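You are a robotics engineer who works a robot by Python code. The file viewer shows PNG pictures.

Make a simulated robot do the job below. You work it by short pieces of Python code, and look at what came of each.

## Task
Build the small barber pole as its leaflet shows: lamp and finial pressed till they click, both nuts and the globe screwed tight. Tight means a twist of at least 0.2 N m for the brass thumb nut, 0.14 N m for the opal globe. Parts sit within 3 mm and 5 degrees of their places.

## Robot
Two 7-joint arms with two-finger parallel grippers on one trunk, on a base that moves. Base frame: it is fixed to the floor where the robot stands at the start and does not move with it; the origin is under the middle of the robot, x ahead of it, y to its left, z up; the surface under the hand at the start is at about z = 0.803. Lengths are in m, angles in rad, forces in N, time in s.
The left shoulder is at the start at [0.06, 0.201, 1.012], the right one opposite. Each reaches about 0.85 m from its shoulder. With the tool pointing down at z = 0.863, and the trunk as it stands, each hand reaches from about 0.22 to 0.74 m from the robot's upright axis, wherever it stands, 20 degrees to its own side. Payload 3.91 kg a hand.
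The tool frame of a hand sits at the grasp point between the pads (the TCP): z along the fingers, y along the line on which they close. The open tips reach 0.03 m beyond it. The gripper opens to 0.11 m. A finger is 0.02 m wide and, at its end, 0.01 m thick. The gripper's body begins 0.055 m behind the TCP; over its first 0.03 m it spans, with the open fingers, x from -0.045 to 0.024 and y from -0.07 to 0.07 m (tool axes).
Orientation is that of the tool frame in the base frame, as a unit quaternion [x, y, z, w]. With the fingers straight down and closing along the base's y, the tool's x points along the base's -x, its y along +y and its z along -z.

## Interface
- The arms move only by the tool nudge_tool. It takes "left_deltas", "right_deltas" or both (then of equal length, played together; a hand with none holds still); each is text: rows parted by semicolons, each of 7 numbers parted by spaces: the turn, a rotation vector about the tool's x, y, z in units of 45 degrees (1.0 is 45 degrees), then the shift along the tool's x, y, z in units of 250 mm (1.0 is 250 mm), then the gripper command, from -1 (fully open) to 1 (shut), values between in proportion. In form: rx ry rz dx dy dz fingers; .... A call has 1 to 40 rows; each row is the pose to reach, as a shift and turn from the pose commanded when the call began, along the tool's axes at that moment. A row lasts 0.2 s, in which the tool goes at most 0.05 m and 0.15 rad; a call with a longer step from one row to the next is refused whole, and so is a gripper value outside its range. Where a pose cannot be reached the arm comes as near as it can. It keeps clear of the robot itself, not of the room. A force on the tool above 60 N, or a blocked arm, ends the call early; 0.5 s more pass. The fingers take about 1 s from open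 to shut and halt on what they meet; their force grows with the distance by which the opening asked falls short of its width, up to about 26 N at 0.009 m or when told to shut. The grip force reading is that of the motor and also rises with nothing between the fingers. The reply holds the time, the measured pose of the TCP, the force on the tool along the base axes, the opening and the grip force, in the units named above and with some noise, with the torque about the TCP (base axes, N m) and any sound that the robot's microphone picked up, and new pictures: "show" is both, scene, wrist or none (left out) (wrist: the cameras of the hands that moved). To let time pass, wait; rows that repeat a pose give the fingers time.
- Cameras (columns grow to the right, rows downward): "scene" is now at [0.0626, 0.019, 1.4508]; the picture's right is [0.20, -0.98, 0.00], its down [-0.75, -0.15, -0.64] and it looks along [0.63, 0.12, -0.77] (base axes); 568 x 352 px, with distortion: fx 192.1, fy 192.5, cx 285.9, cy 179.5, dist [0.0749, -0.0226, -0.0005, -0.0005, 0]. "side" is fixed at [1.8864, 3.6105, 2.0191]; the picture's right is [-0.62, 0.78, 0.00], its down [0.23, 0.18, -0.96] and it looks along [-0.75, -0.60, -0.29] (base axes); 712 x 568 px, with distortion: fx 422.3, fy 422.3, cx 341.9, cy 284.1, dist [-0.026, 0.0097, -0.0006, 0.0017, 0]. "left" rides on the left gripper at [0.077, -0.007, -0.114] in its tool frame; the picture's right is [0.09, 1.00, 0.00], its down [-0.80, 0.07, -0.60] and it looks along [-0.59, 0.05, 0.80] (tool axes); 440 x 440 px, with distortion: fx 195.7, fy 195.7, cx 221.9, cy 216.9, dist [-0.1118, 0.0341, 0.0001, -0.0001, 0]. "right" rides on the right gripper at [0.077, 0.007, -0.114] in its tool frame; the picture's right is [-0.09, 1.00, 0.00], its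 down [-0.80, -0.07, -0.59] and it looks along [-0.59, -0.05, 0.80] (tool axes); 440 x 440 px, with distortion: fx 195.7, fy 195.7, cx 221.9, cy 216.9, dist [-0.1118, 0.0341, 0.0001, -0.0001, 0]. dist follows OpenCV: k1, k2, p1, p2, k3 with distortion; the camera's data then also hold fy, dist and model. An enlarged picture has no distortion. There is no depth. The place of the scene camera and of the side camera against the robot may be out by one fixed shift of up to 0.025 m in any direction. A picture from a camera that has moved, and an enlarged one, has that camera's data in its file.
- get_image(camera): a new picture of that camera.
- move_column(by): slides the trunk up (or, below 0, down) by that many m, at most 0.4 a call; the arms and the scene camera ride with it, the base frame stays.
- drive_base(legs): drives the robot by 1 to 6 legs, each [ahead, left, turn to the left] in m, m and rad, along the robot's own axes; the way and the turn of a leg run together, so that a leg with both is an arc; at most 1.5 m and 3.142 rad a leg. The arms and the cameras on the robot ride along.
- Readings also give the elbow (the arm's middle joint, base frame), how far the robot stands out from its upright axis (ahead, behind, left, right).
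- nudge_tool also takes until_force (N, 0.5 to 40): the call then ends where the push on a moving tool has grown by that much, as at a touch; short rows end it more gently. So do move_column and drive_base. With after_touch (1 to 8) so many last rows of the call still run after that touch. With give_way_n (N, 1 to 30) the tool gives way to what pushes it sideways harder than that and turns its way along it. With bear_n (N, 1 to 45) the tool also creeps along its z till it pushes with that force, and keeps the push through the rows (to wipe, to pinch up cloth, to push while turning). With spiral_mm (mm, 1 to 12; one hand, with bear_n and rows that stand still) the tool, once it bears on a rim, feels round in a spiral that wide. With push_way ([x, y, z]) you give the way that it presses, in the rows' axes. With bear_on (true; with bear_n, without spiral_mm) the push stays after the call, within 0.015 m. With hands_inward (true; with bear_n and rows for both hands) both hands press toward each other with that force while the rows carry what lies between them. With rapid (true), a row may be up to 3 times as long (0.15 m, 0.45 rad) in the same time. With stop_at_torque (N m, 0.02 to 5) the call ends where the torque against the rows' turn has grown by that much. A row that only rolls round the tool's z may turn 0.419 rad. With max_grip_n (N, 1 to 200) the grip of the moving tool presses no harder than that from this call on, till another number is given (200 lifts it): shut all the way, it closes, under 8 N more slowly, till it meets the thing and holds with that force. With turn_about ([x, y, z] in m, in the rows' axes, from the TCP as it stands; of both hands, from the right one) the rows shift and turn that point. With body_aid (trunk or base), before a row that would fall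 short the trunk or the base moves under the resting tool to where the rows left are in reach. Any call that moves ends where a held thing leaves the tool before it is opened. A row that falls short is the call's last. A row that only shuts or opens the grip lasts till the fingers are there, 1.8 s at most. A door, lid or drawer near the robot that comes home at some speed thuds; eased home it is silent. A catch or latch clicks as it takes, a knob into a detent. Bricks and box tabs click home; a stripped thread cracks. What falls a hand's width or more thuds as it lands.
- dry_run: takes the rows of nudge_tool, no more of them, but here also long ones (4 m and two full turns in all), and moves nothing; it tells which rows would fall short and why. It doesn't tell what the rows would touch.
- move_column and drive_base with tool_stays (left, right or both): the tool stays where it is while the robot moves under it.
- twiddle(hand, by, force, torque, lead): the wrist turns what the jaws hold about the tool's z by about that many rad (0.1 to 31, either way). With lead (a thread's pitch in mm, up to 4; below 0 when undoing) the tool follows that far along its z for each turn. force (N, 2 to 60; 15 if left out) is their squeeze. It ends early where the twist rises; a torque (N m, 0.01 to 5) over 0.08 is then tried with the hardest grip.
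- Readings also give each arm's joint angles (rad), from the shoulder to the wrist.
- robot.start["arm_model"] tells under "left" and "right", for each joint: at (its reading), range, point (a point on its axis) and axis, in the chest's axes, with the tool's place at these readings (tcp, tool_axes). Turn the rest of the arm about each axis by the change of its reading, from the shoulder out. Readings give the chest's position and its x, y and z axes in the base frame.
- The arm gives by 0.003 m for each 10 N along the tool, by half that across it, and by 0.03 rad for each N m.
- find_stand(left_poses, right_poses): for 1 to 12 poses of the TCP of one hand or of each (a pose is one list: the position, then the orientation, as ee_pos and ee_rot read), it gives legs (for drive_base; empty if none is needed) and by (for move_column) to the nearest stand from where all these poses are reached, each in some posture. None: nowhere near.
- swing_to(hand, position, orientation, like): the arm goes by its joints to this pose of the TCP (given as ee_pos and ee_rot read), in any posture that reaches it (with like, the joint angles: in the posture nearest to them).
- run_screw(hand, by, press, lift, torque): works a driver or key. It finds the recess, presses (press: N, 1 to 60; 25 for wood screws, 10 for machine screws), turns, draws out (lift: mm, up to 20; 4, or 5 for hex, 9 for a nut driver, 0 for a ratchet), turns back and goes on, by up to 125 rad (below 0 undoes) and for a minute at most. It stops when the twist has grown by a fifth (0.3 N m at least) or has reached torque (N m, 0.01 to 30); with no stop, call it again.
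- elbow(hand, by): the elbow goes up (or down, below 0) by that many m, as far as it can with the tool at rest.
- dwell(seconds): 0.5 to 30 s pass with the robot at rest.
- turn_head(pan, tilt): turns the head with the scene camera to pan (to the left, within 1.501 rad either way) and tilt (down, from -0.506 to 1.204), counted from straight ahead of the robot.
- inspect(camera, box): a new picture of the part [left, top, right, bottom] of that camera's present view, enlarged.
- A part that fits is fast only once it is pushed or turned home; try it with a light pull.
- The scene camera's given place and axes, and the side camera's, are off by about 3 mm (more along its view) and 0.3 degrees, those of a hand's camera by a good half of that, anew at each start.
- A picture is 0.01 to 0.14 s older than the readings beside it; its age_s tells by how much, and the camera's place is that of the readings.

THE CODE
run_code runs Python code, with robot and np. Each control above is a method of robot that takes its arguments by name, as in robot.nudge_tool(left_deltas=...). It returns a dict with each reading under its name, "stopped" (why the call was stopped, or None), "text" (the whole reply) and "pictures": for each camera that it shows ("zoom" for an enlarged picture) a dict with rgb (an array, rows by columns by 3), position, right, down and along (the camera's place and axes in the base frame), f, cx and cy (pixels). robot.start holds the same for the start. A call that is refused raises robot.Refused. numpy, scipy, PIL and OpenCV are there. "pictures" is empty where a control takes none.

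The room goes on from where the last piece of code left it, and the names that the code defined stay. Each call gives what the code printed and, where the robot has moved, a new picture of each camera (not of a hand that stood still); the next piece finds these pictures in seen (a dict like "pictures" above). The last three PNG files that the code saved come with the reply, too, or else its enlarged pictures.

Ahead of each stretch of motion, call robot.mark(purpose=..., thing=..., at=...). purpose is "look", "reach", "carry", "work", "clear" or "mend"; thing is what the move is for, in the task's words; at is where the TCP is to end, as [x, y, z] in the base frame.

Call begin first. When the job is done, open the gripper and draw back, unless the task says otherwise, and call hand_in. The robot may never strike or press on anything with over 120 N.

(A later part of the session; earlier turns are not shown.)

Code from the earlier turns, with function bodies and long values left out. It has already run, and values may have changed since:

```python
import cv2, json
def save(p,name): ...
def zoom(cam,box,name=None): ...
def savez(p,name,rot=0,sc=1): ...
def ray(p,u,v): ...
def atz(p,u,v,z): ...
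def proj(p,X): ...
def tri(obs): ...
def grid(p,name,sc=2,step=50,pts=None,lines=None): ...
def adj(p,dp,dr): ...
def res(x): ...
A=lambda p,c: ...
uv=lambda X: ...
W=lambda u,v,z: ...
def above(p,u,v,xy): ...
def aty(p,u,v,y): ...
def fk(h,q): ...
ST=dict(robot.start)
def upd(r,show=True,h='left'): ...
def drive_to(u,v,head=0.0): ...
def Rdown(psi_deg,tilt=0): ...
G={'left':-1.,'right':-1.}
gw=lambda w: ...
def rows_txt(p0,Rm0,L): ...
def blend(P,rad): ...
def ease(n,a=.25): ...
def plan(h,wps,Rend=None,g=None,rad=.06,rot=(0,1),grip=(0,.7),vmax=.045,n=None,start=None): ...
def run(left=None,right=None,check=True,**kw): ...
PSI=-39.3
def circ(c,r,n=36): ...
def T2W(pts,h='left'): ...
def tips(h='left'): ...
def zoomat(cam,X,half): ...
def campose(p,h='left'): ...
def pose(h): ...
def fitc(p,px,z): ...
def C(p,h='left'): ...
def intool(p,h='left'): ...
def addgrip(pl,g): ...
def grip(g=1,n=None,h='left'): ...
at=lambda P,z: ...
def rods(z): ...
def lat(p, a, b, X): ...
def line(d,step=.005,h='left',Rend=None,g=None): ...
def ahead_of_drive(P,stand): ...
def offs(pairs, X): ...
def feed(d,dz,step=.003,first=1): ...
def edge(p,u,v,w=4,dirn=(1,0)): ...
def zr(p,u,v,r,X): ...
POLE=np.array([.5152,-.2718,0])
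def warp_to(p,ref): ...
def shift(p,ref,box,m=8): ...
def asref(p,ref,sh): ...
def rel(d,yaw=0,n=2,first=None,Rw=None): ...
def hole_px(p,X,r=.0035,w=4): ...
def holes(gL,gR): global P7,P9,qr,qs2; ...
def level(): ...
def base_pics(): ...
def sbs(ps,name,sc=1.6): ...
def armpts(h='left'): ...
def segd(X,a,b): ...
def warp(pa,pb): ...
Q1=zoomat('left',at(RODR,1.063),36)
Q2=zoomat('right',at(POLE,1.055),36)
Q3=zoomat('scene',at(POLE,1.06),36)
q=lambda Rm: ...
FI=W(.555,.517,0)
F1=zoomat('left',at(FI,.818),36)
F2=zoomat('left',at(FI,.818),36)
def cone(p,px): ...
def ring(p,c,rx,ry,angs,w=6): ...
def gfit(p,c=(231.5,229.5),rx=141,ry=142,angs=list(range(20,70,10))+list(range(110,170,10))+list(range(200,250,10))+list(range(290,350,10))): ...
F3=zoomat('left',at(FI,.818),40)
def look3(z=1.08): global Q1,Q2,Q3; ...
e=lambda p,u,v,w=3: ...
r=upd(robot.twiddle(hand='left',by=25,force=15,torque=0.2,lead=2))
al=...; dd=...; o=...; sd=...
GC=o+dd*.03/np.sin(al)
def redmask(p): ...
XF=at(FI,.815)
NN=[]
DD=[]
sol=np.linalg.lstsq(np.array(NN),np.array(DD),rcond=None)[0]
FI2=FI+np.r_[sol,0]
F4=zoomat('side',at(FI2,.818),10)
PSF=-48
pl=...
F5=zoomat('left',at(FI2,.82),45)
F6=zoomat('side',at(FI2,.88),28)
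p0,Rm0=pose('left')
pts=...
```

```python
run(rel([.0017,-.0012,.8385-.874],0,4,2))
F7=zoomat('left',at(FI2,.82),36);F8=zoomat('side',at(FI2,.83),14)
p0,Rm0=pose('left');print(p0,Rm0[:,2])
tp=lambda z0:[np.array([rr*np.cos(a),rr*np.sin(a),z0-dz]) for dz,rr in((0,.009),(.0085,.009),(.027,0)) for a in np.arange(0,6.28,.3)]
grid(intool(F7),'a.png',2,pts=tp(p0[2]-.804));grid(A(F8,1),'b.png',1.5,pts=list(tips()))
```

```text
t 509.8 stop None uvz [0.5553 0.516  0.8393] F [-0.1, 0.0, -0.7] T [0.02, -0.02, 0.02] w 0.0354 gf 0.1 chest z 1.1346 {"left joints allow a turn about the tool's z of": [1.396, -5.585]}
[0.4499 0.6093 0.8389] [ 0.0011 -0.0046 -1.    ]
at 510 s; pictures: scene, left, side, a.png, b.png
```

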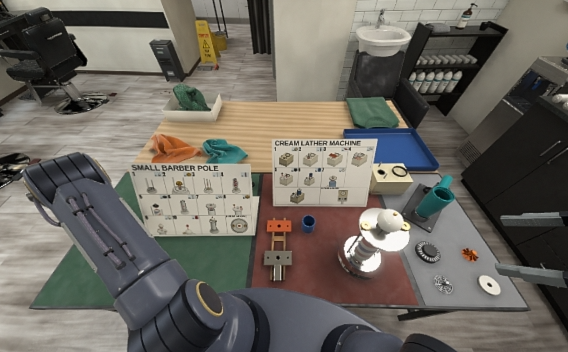

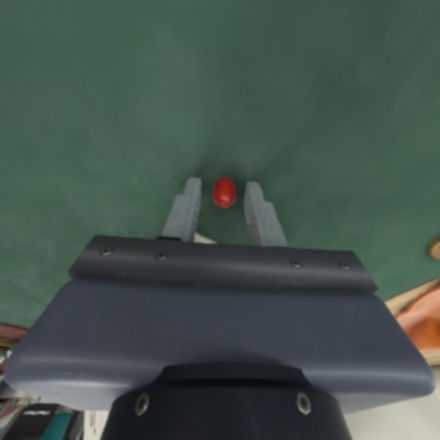

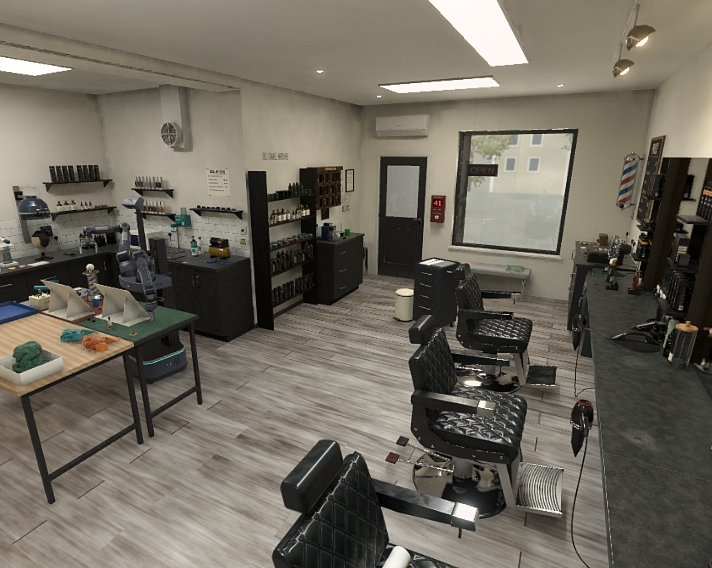

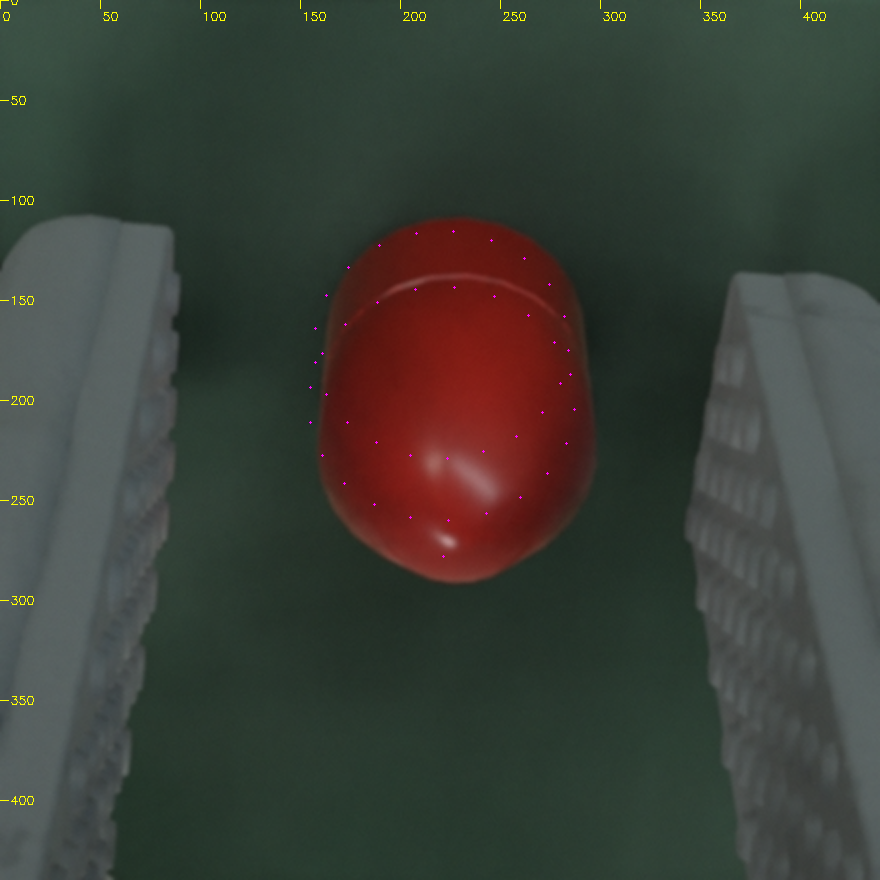

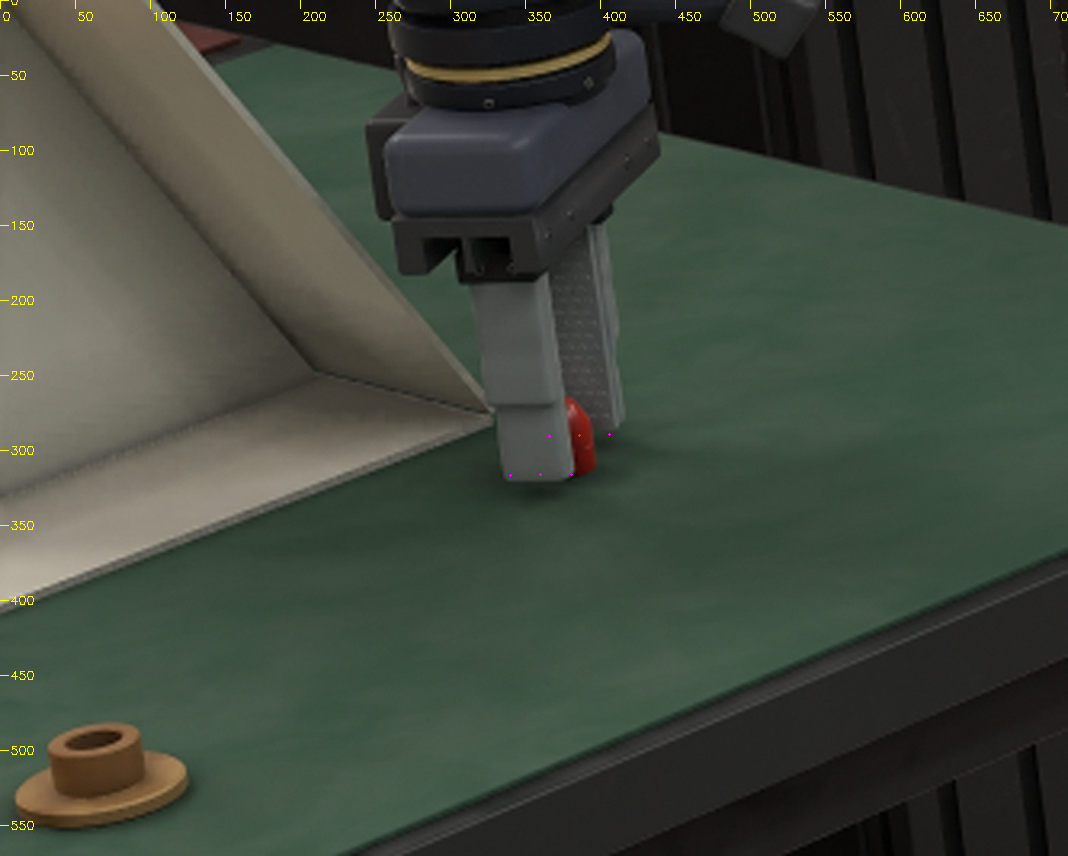

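```python
grip(1,20)
F9=zoomat('left',at(FI2,.82),36)
p0,Rm0=pose('left');print(p0,Rm0[:,2])
grid(intool(F9),'a.png',2,pts=tp(.035))
```

```text
t 511.2 stop None uvz [0.555  0.5157 0.8392] F [-0.6, 0.0, 0.4] T [0.02, 0.03, 0.02] w 0.017 gf 18.3 chest z 1.1346 {'left_mean force': [-0.33, -0.05, -0.13], 'right_mean force': [0.07, -0.06, -0.1], "left joints allow a turn about the tool's z of": [1.396, -5.585]}
[0.4508 0.61   0.8393] [ 0.0038 -0.0038 -1.    ]
at 511 s; pictures: scene, left, side, a.png
```

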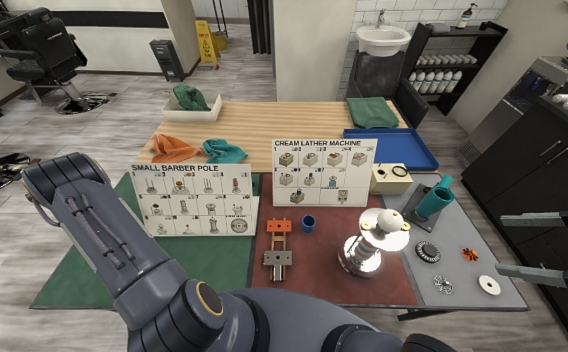

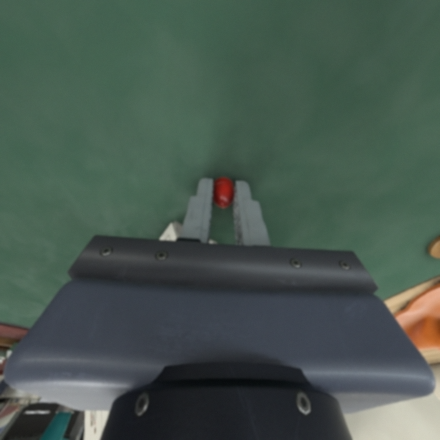

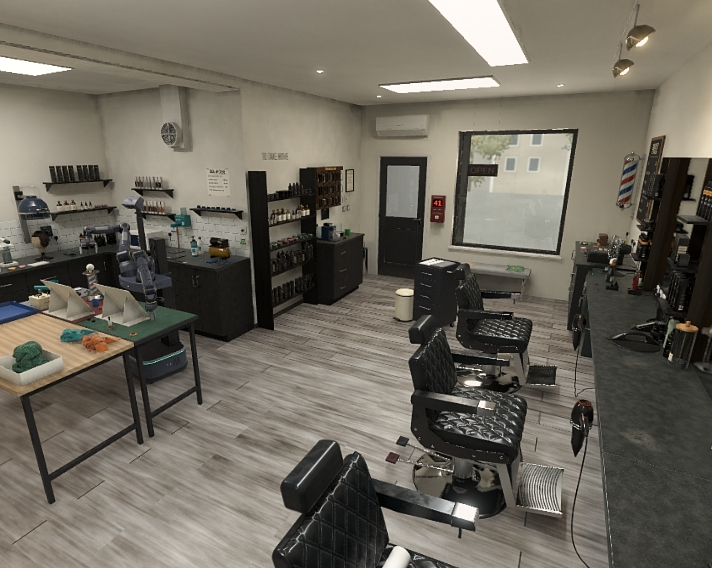

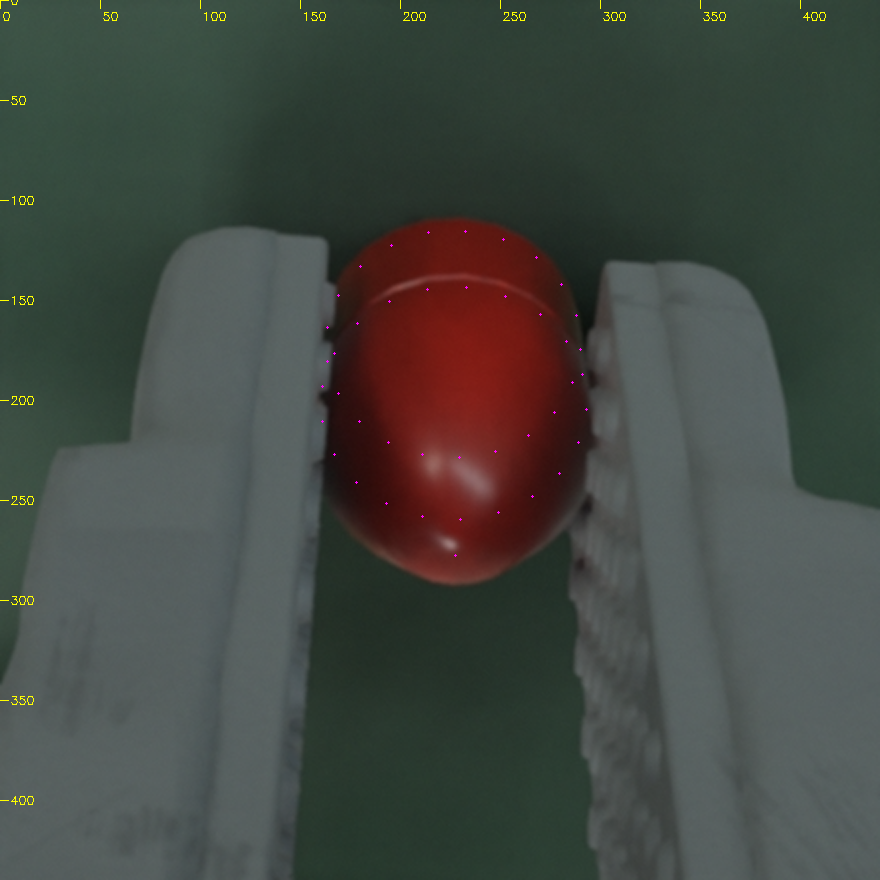

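```python
PIN=np.array([.5152,-.2730,1.1325])
robot.mark(purpose='carry',thing='finial',at=[.5152,-.273,1.165])
run(plan('left',[at(p0,.97),W(.50,.33,1.12),W(.48,-.1,1.20),at(PIN,1.205),at(PIN,1.178)],Rdown(PSI),rad=.04,rot=(.1,.9)))
def look4():
    global Q1,Q2,Q3
    Q1=zoomat('left',at(PIN,1.138),36);Q2=zoomat('right',at(PIN,1.138),24);Q3=zoomat('scene',at(PIN,1.138),20)
    p0,Rm0=pose('left');print(p0,Rm0[:,2])
    grid(intool(Q1),'a.png',2,pts=tp(.035));grid(Q2,'b.png',2);grid(A(Q3,0),'c.png',2)
look4()
```

```text
t 518.7 stop None uvz [ 0.4561 -0.3648  1.1738] F [-0.2, 0.1, -0.6] T [-0.05, -0.01, 0.05] w 0.017 gf 18.0 chest z 1.1373 {"left joints allow a turn about the tool's z of": [3.665, -3.142]}
[ 0.5164 -0.2742  1.1731] [ 0.0005  0.0034 -1.    ]
at 519 s; pictures: scene, left, side, a.png, b.png, c.png
```

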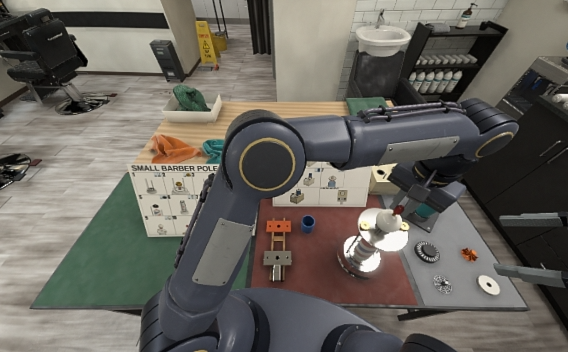

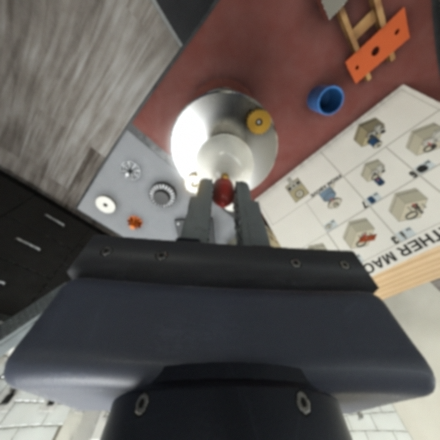

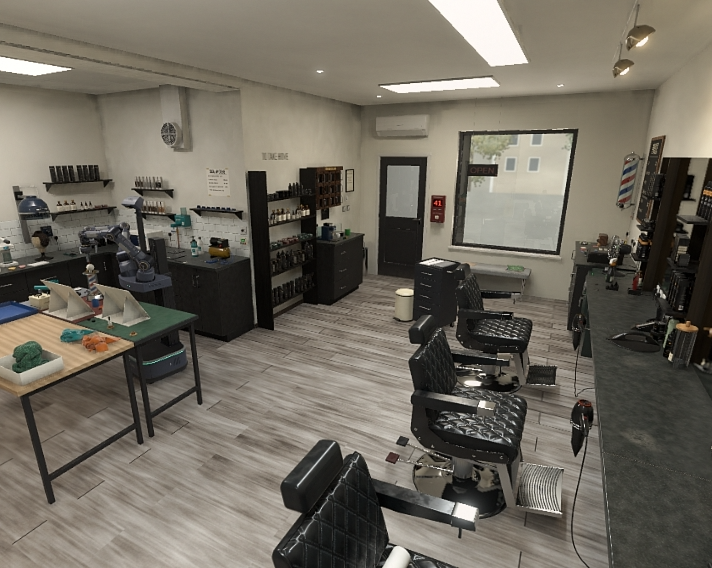

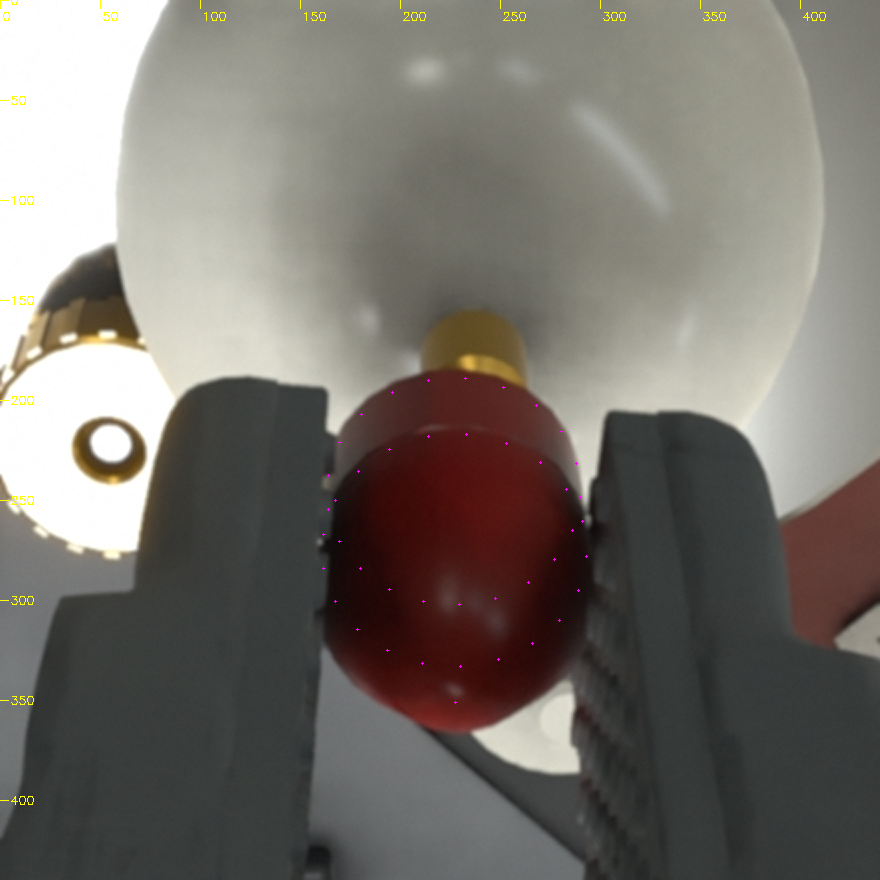

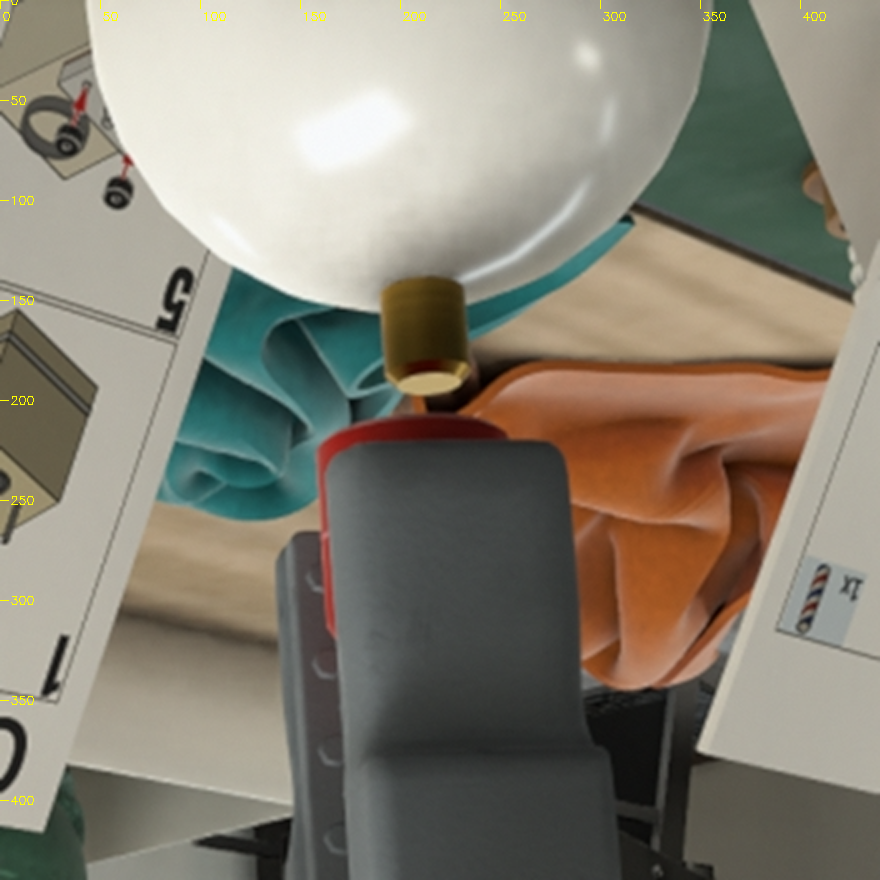

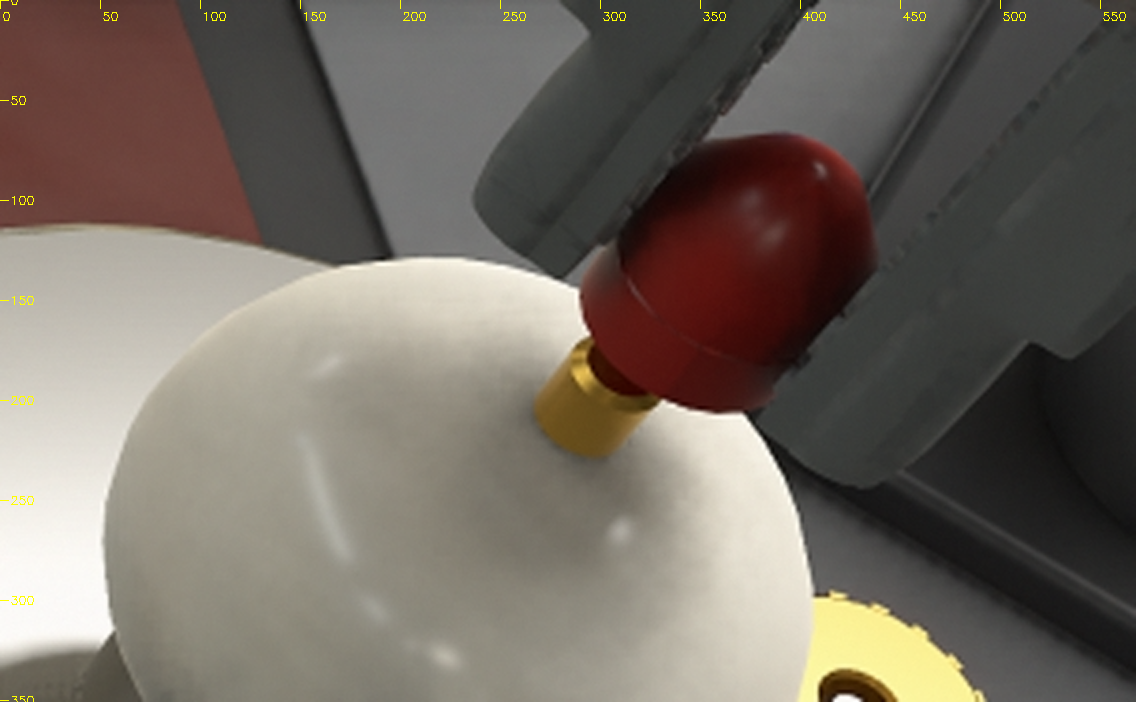

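```python
X=at(PIN,1.135)
t1=lat(Q2,e(Q2,191,165),e(Q2,234,162),X);h1=lat(Q2,e(Q2,159,240),e(Q2,159,240),X);h1b=lat(Q2,e(Q2,162.5,300),e(Q2,162.5,300),X);print(t1,h1,h1b)
L=C(Q1);t2=lat(L,(210,180),(263,181),X);h2=lat(L,(169,222),(288,227),X);print(t2,h2)
S=A(Q3,0);t3=lat(S,(275,188),(318,213),X);h3=lat(S,(296,132),(384,194),X);print(t3,h3)
NN=np.array([t1[2],t2[2],t3[2]]);DD=np.array([t1[0]-(h1[0]+.009),t2[0]-h2[0],t3[0]-h3[0]]);print(DD)
dF=np.linalg.lstsq(NN,DD,rcond=None)[0];print(dF,NN@dF-DD)
```

```text
(np.float64(-0.00101), np.float64(0.00393), array([-0.8999,  0.4361])) (np.float64(-0.01171), np.float64(0.0), array([-0.8999,  0.4361])) (np.float64(-0.01124), np.float64(0.0), array([-0.8999,  0.4361]))
(np.float64(0.00146), np.float64(0.00407), array([0.5413, 0.8408])) (np.float64(5e-05), np.float64(0.0085), array([0.5413, 0.8408]))
(np.float64(0.00091), np.float64(0.00394), array([0.597 , 0.8022])) (np.float64(-0.00052), np.float64(0.00839), array([0.597 , 0.8022]))
[0.0017 0.0014 0.0014]
[-0.0008  0.0023] [-0.      0.0001 -0.0001]
at 519 s; pictures: none, as the robot has not moved
```

```python
run(rel([-.0009,.0023,-.012],0,10,1),until_force=3)
look4()
```

```text
t 521.0 stop None uvz [ 0.4557 -0.3628  1.1637] F [1.2, -1.2, -0.3] T [-0.03, -0.01, 0.02] w 0.017 gf 18.5 chest z 1.1373 {"left joints allow a turn about the tool's z of": [3.84, -3.142]}
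[ 0.5154 -0.272   1.1626] [ 0.0005  0.0019 -1.    ]
at 521 s; pictures: scene, left, side, a.png, b.png, c.png
```

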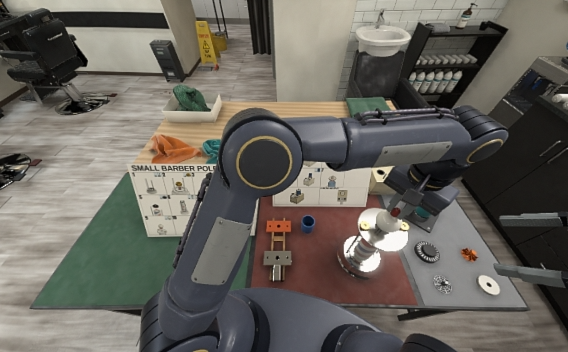

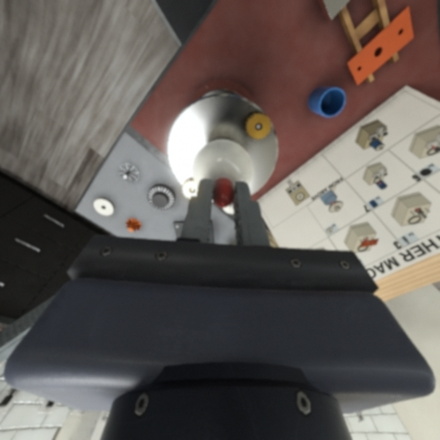

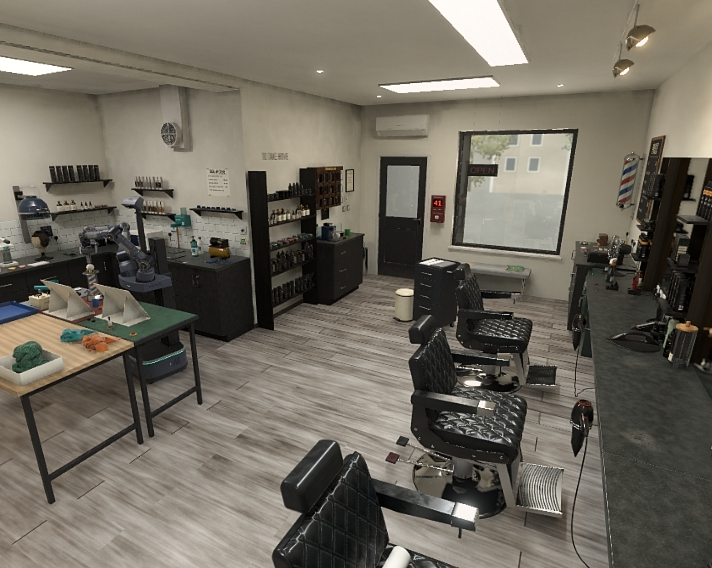

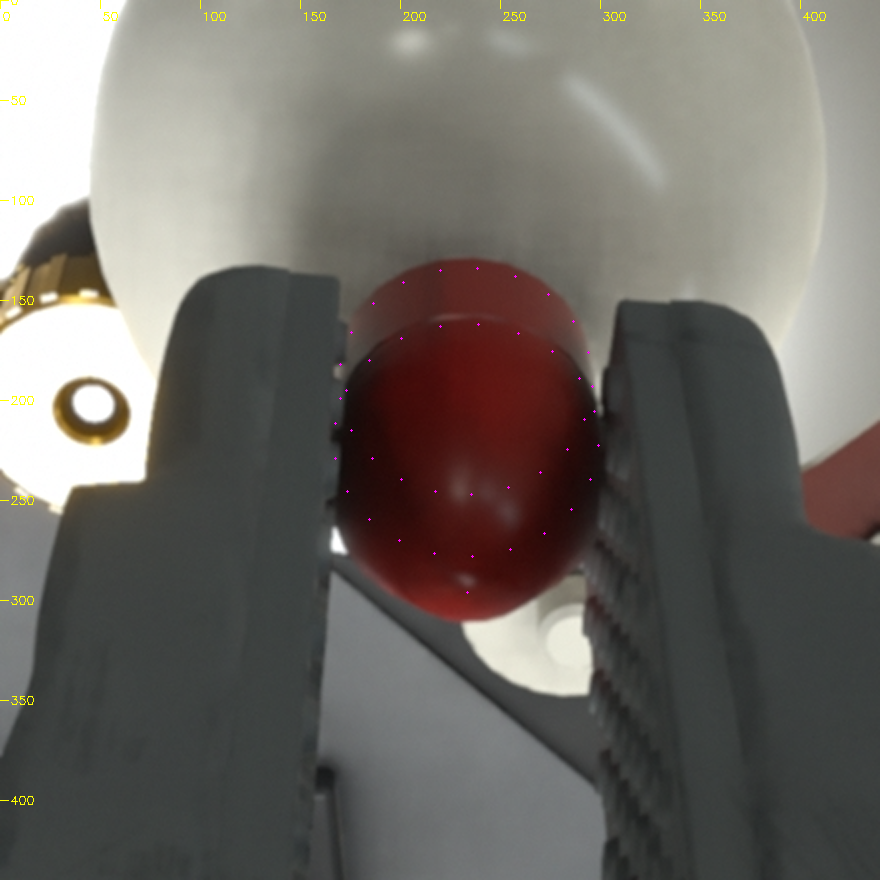

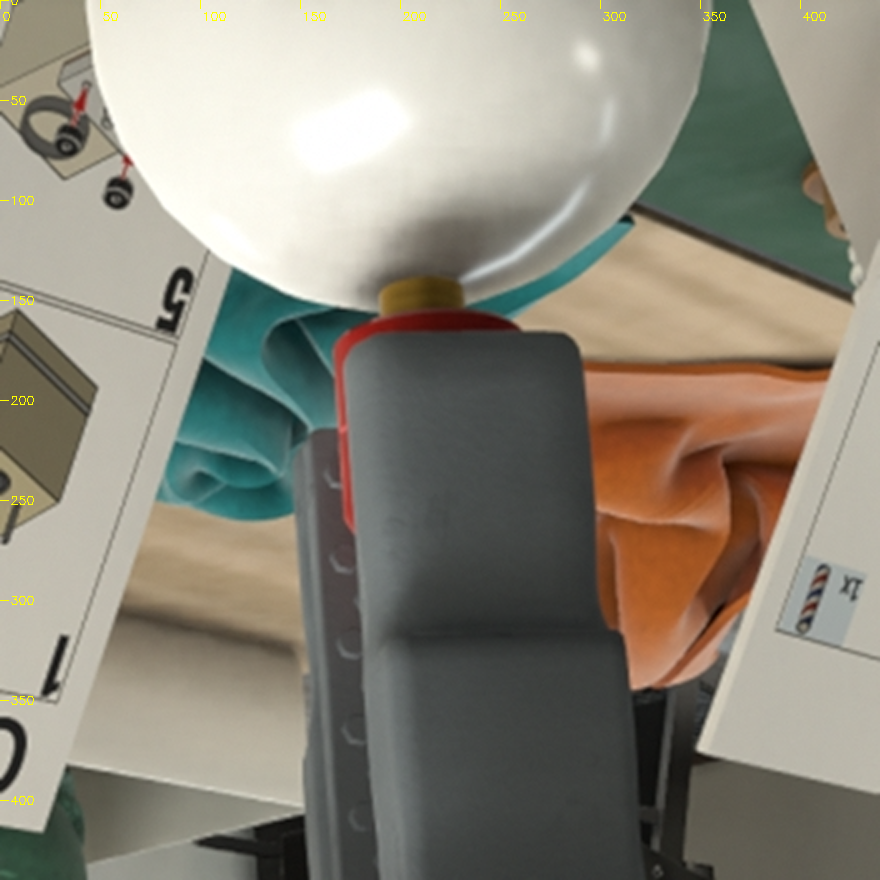

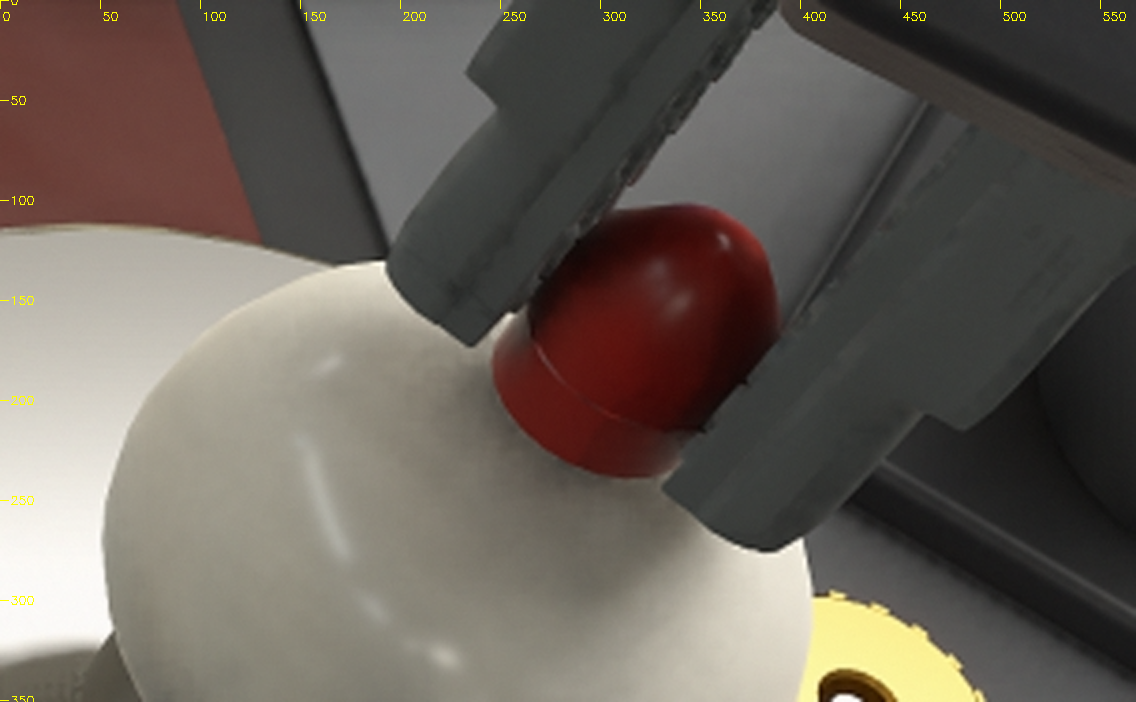

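```python
robot.mark(purpose='work',thing='finial',at=[.5153,-.2723,1.158])
r=run(rel([0,0,-.012],0,10,1),until_force=18);print(r.get('heard'))
look4()
```

```text
t 523.8 stop stopped in row 10 (left hand): the force on the tool changed by as much as was asked; the commanded pose now lies on the row's line, as far along as the tool got uvz [ 0.4568 -0.363   1.1589] F [-1.9, -2.9, 0.2] T [-0.1, -0.01, 0.03] w 0.017 gf 18.2 chest z 1.1371 {"left joints allow a turn about the tool's z of": [3.84, -3.142], 'heard': 'snap', 'stopped in row 10 (left hand)': "the force on the tool changed by as much as was asked; the commanded pose now lies on the row's line, as far along as the tool got"}
snap
[ 0.5155 -0.2728  1.159 ] [ 0.0024  0.0022 -1.    ]
at 524 s; pictures: scene, left, side, a.png, b.png, c.png
```

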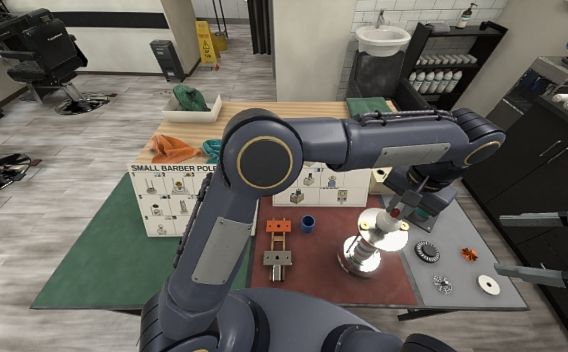

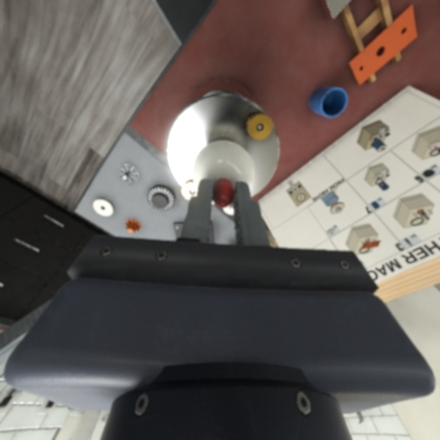

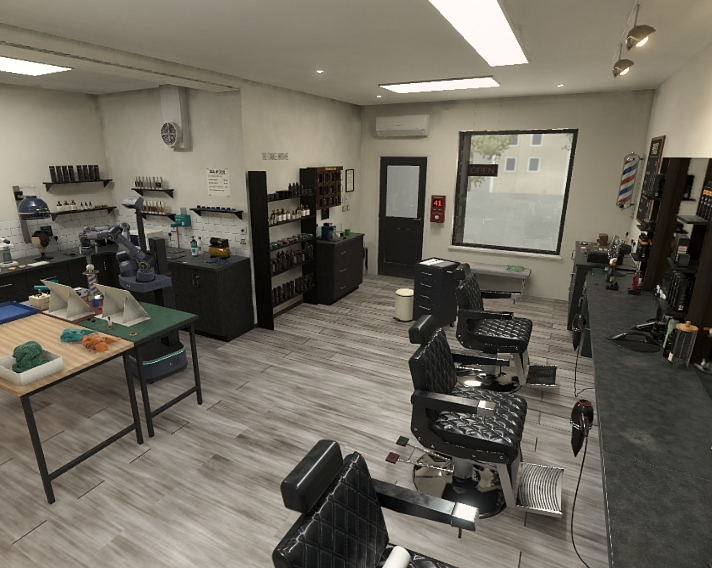

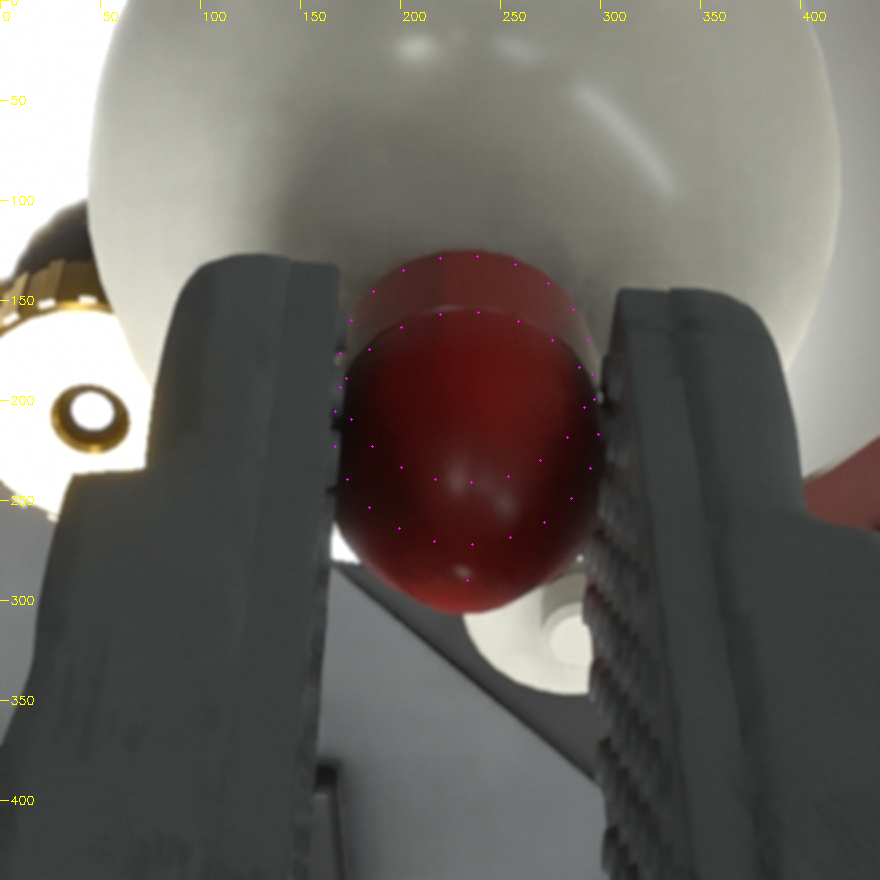

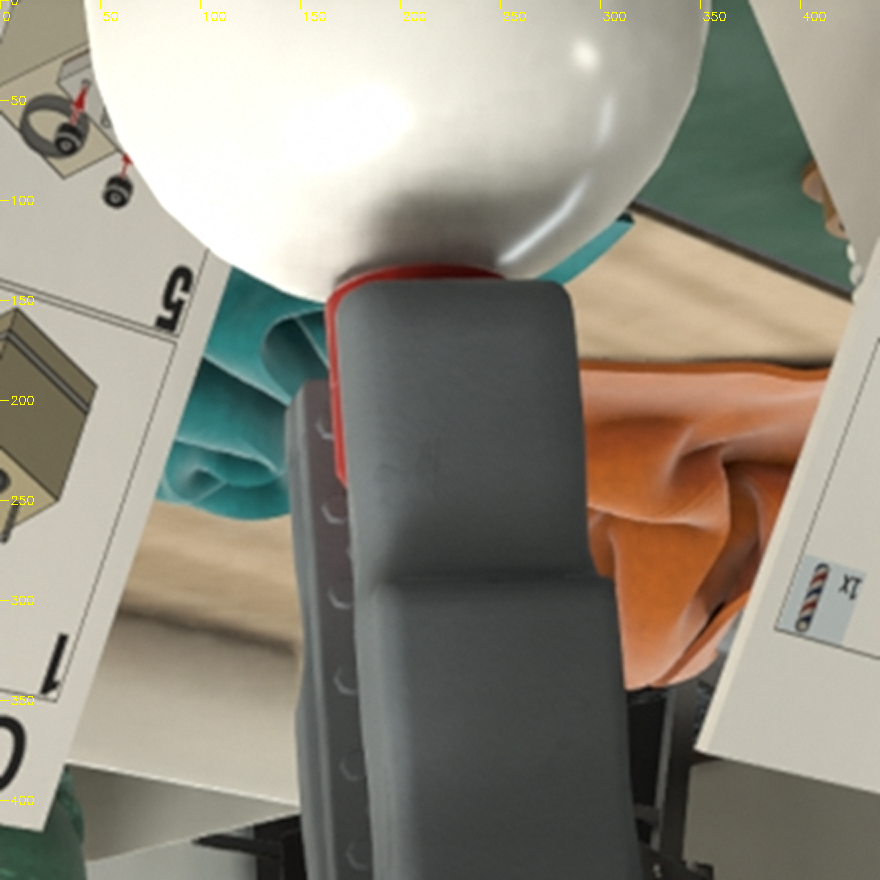

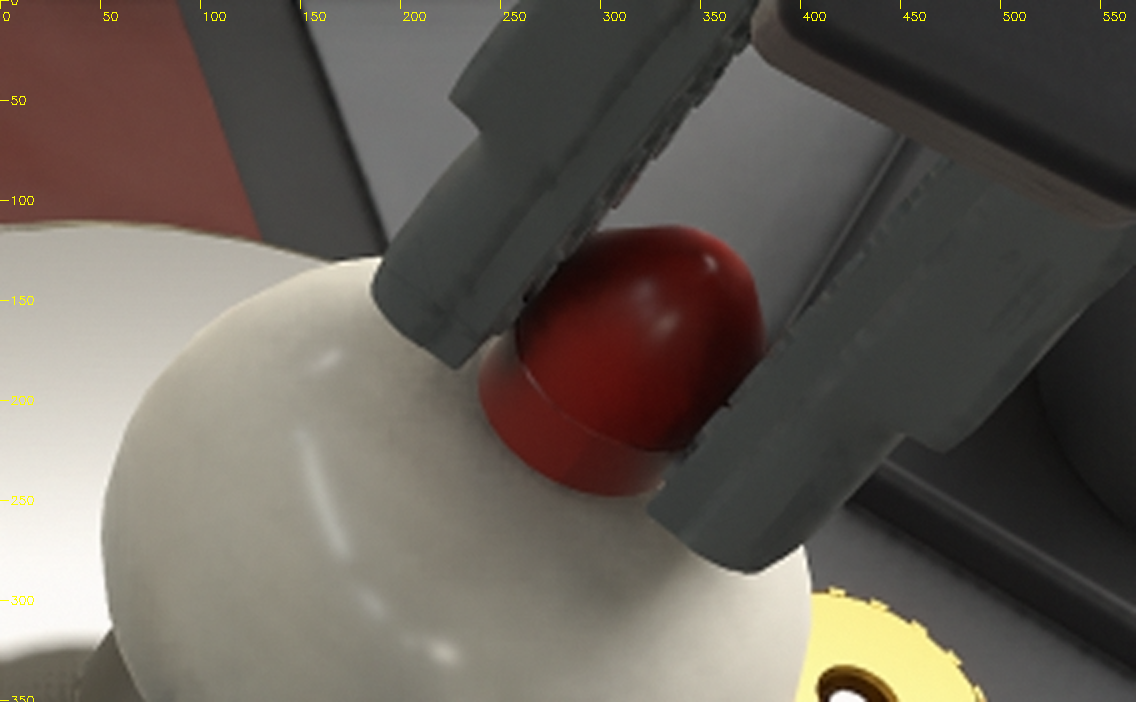

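```python
SQ2=Q2
r=run(rel([0,0,.003],0,8,1),until_force=3);print(r.get('heard'))
Q2=zoomat('right',at(PIN,1.138),24);sbs([SQ2,Q2],'a.png');print(pose('left')[0])
```

```text
t 526.0 stop stopped in row 8 (left hand): the force on the tool changed by as much as was asked; the commanded pose now lies on the row's line, as far along as the tool got uvz [ 0.4568 -0.363   1.1589] F [0.3, -2.3, -0.8] T [-0.1, -0.01, 0.0] w 0.017 gf 18.0 chest z 1.1374 {"left joints allow a turn about the tool's z of": [3.84, -3.142], 'stopped in row 8 (left hand)': "the force on the tool changed by as much as was asked; the commanded pose now lies on the row's line, as far along as the tool got"}
None
[ 0.5154 -0.2728  1.159 ]
at 526 s; pictures: scene, side, a.png
```

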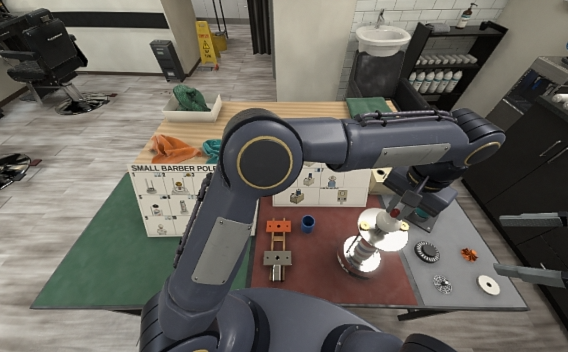

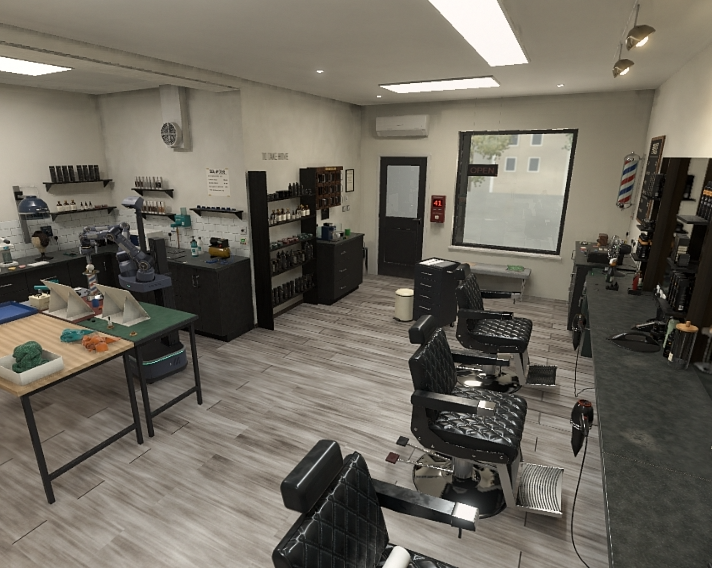

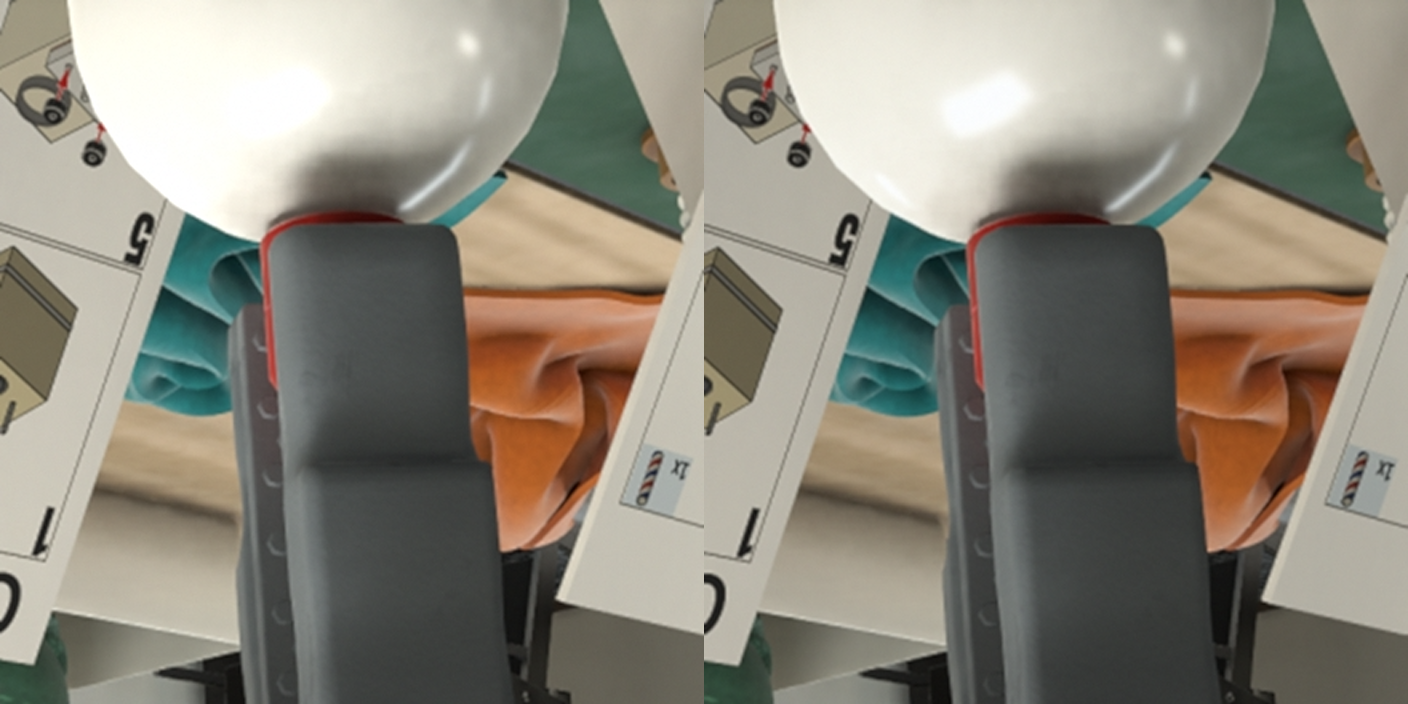

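```python
END=W(.42,.02,1.22)
robot.mark(purpose='clear',thing='barber pole',at=[float(x) for x in END])
grip(gw(.05),200)
p0,Rm0=pose('left')
run(plan('left',[at(p0,1.225),END],Rdown(-10),g=-1,rad=.03,rot=(.2,1),grip=(0,.6)))
V1=zoomat('right',at(POLE,1.10),50);V2=zoomat('right',at(POLE,.97),110);V3=zoomat('scene',at(POLE,1.0),70)
savez(V1,'a.png',180,2);savez(V2,'b.png',180,2);savez(V3,'c.png',0,2)
```

```text
t 526.8 stop None uvz [ 0.4571 -0.3632  1.159 ] F [0.5, -0.1, -0.4] T [-0.01, -0.01, -0.03] w 0.0499 gf 0.1 chest z 1.1374 {'left_mean force': [-0.28, -0.42, -0.43], 'right_mean force': [-0.27, -0.19, 0.19], "left joints allow a turn about the tool's z of": [3.84, -3.142]}
t 530.7 stop None uvz [0.4234 0.0209 1.221 ] F [0.1, -0.9, 0.4] T [-0.01, -0.03, 0.02] w 0.1092 gf 0.1 chest z 1.1371 {"left joints allow a turn about the tool's z of": [3.491, -2.618]}
at 531 s; pictures: scene, left, side, a.png, b.png, c.png
```

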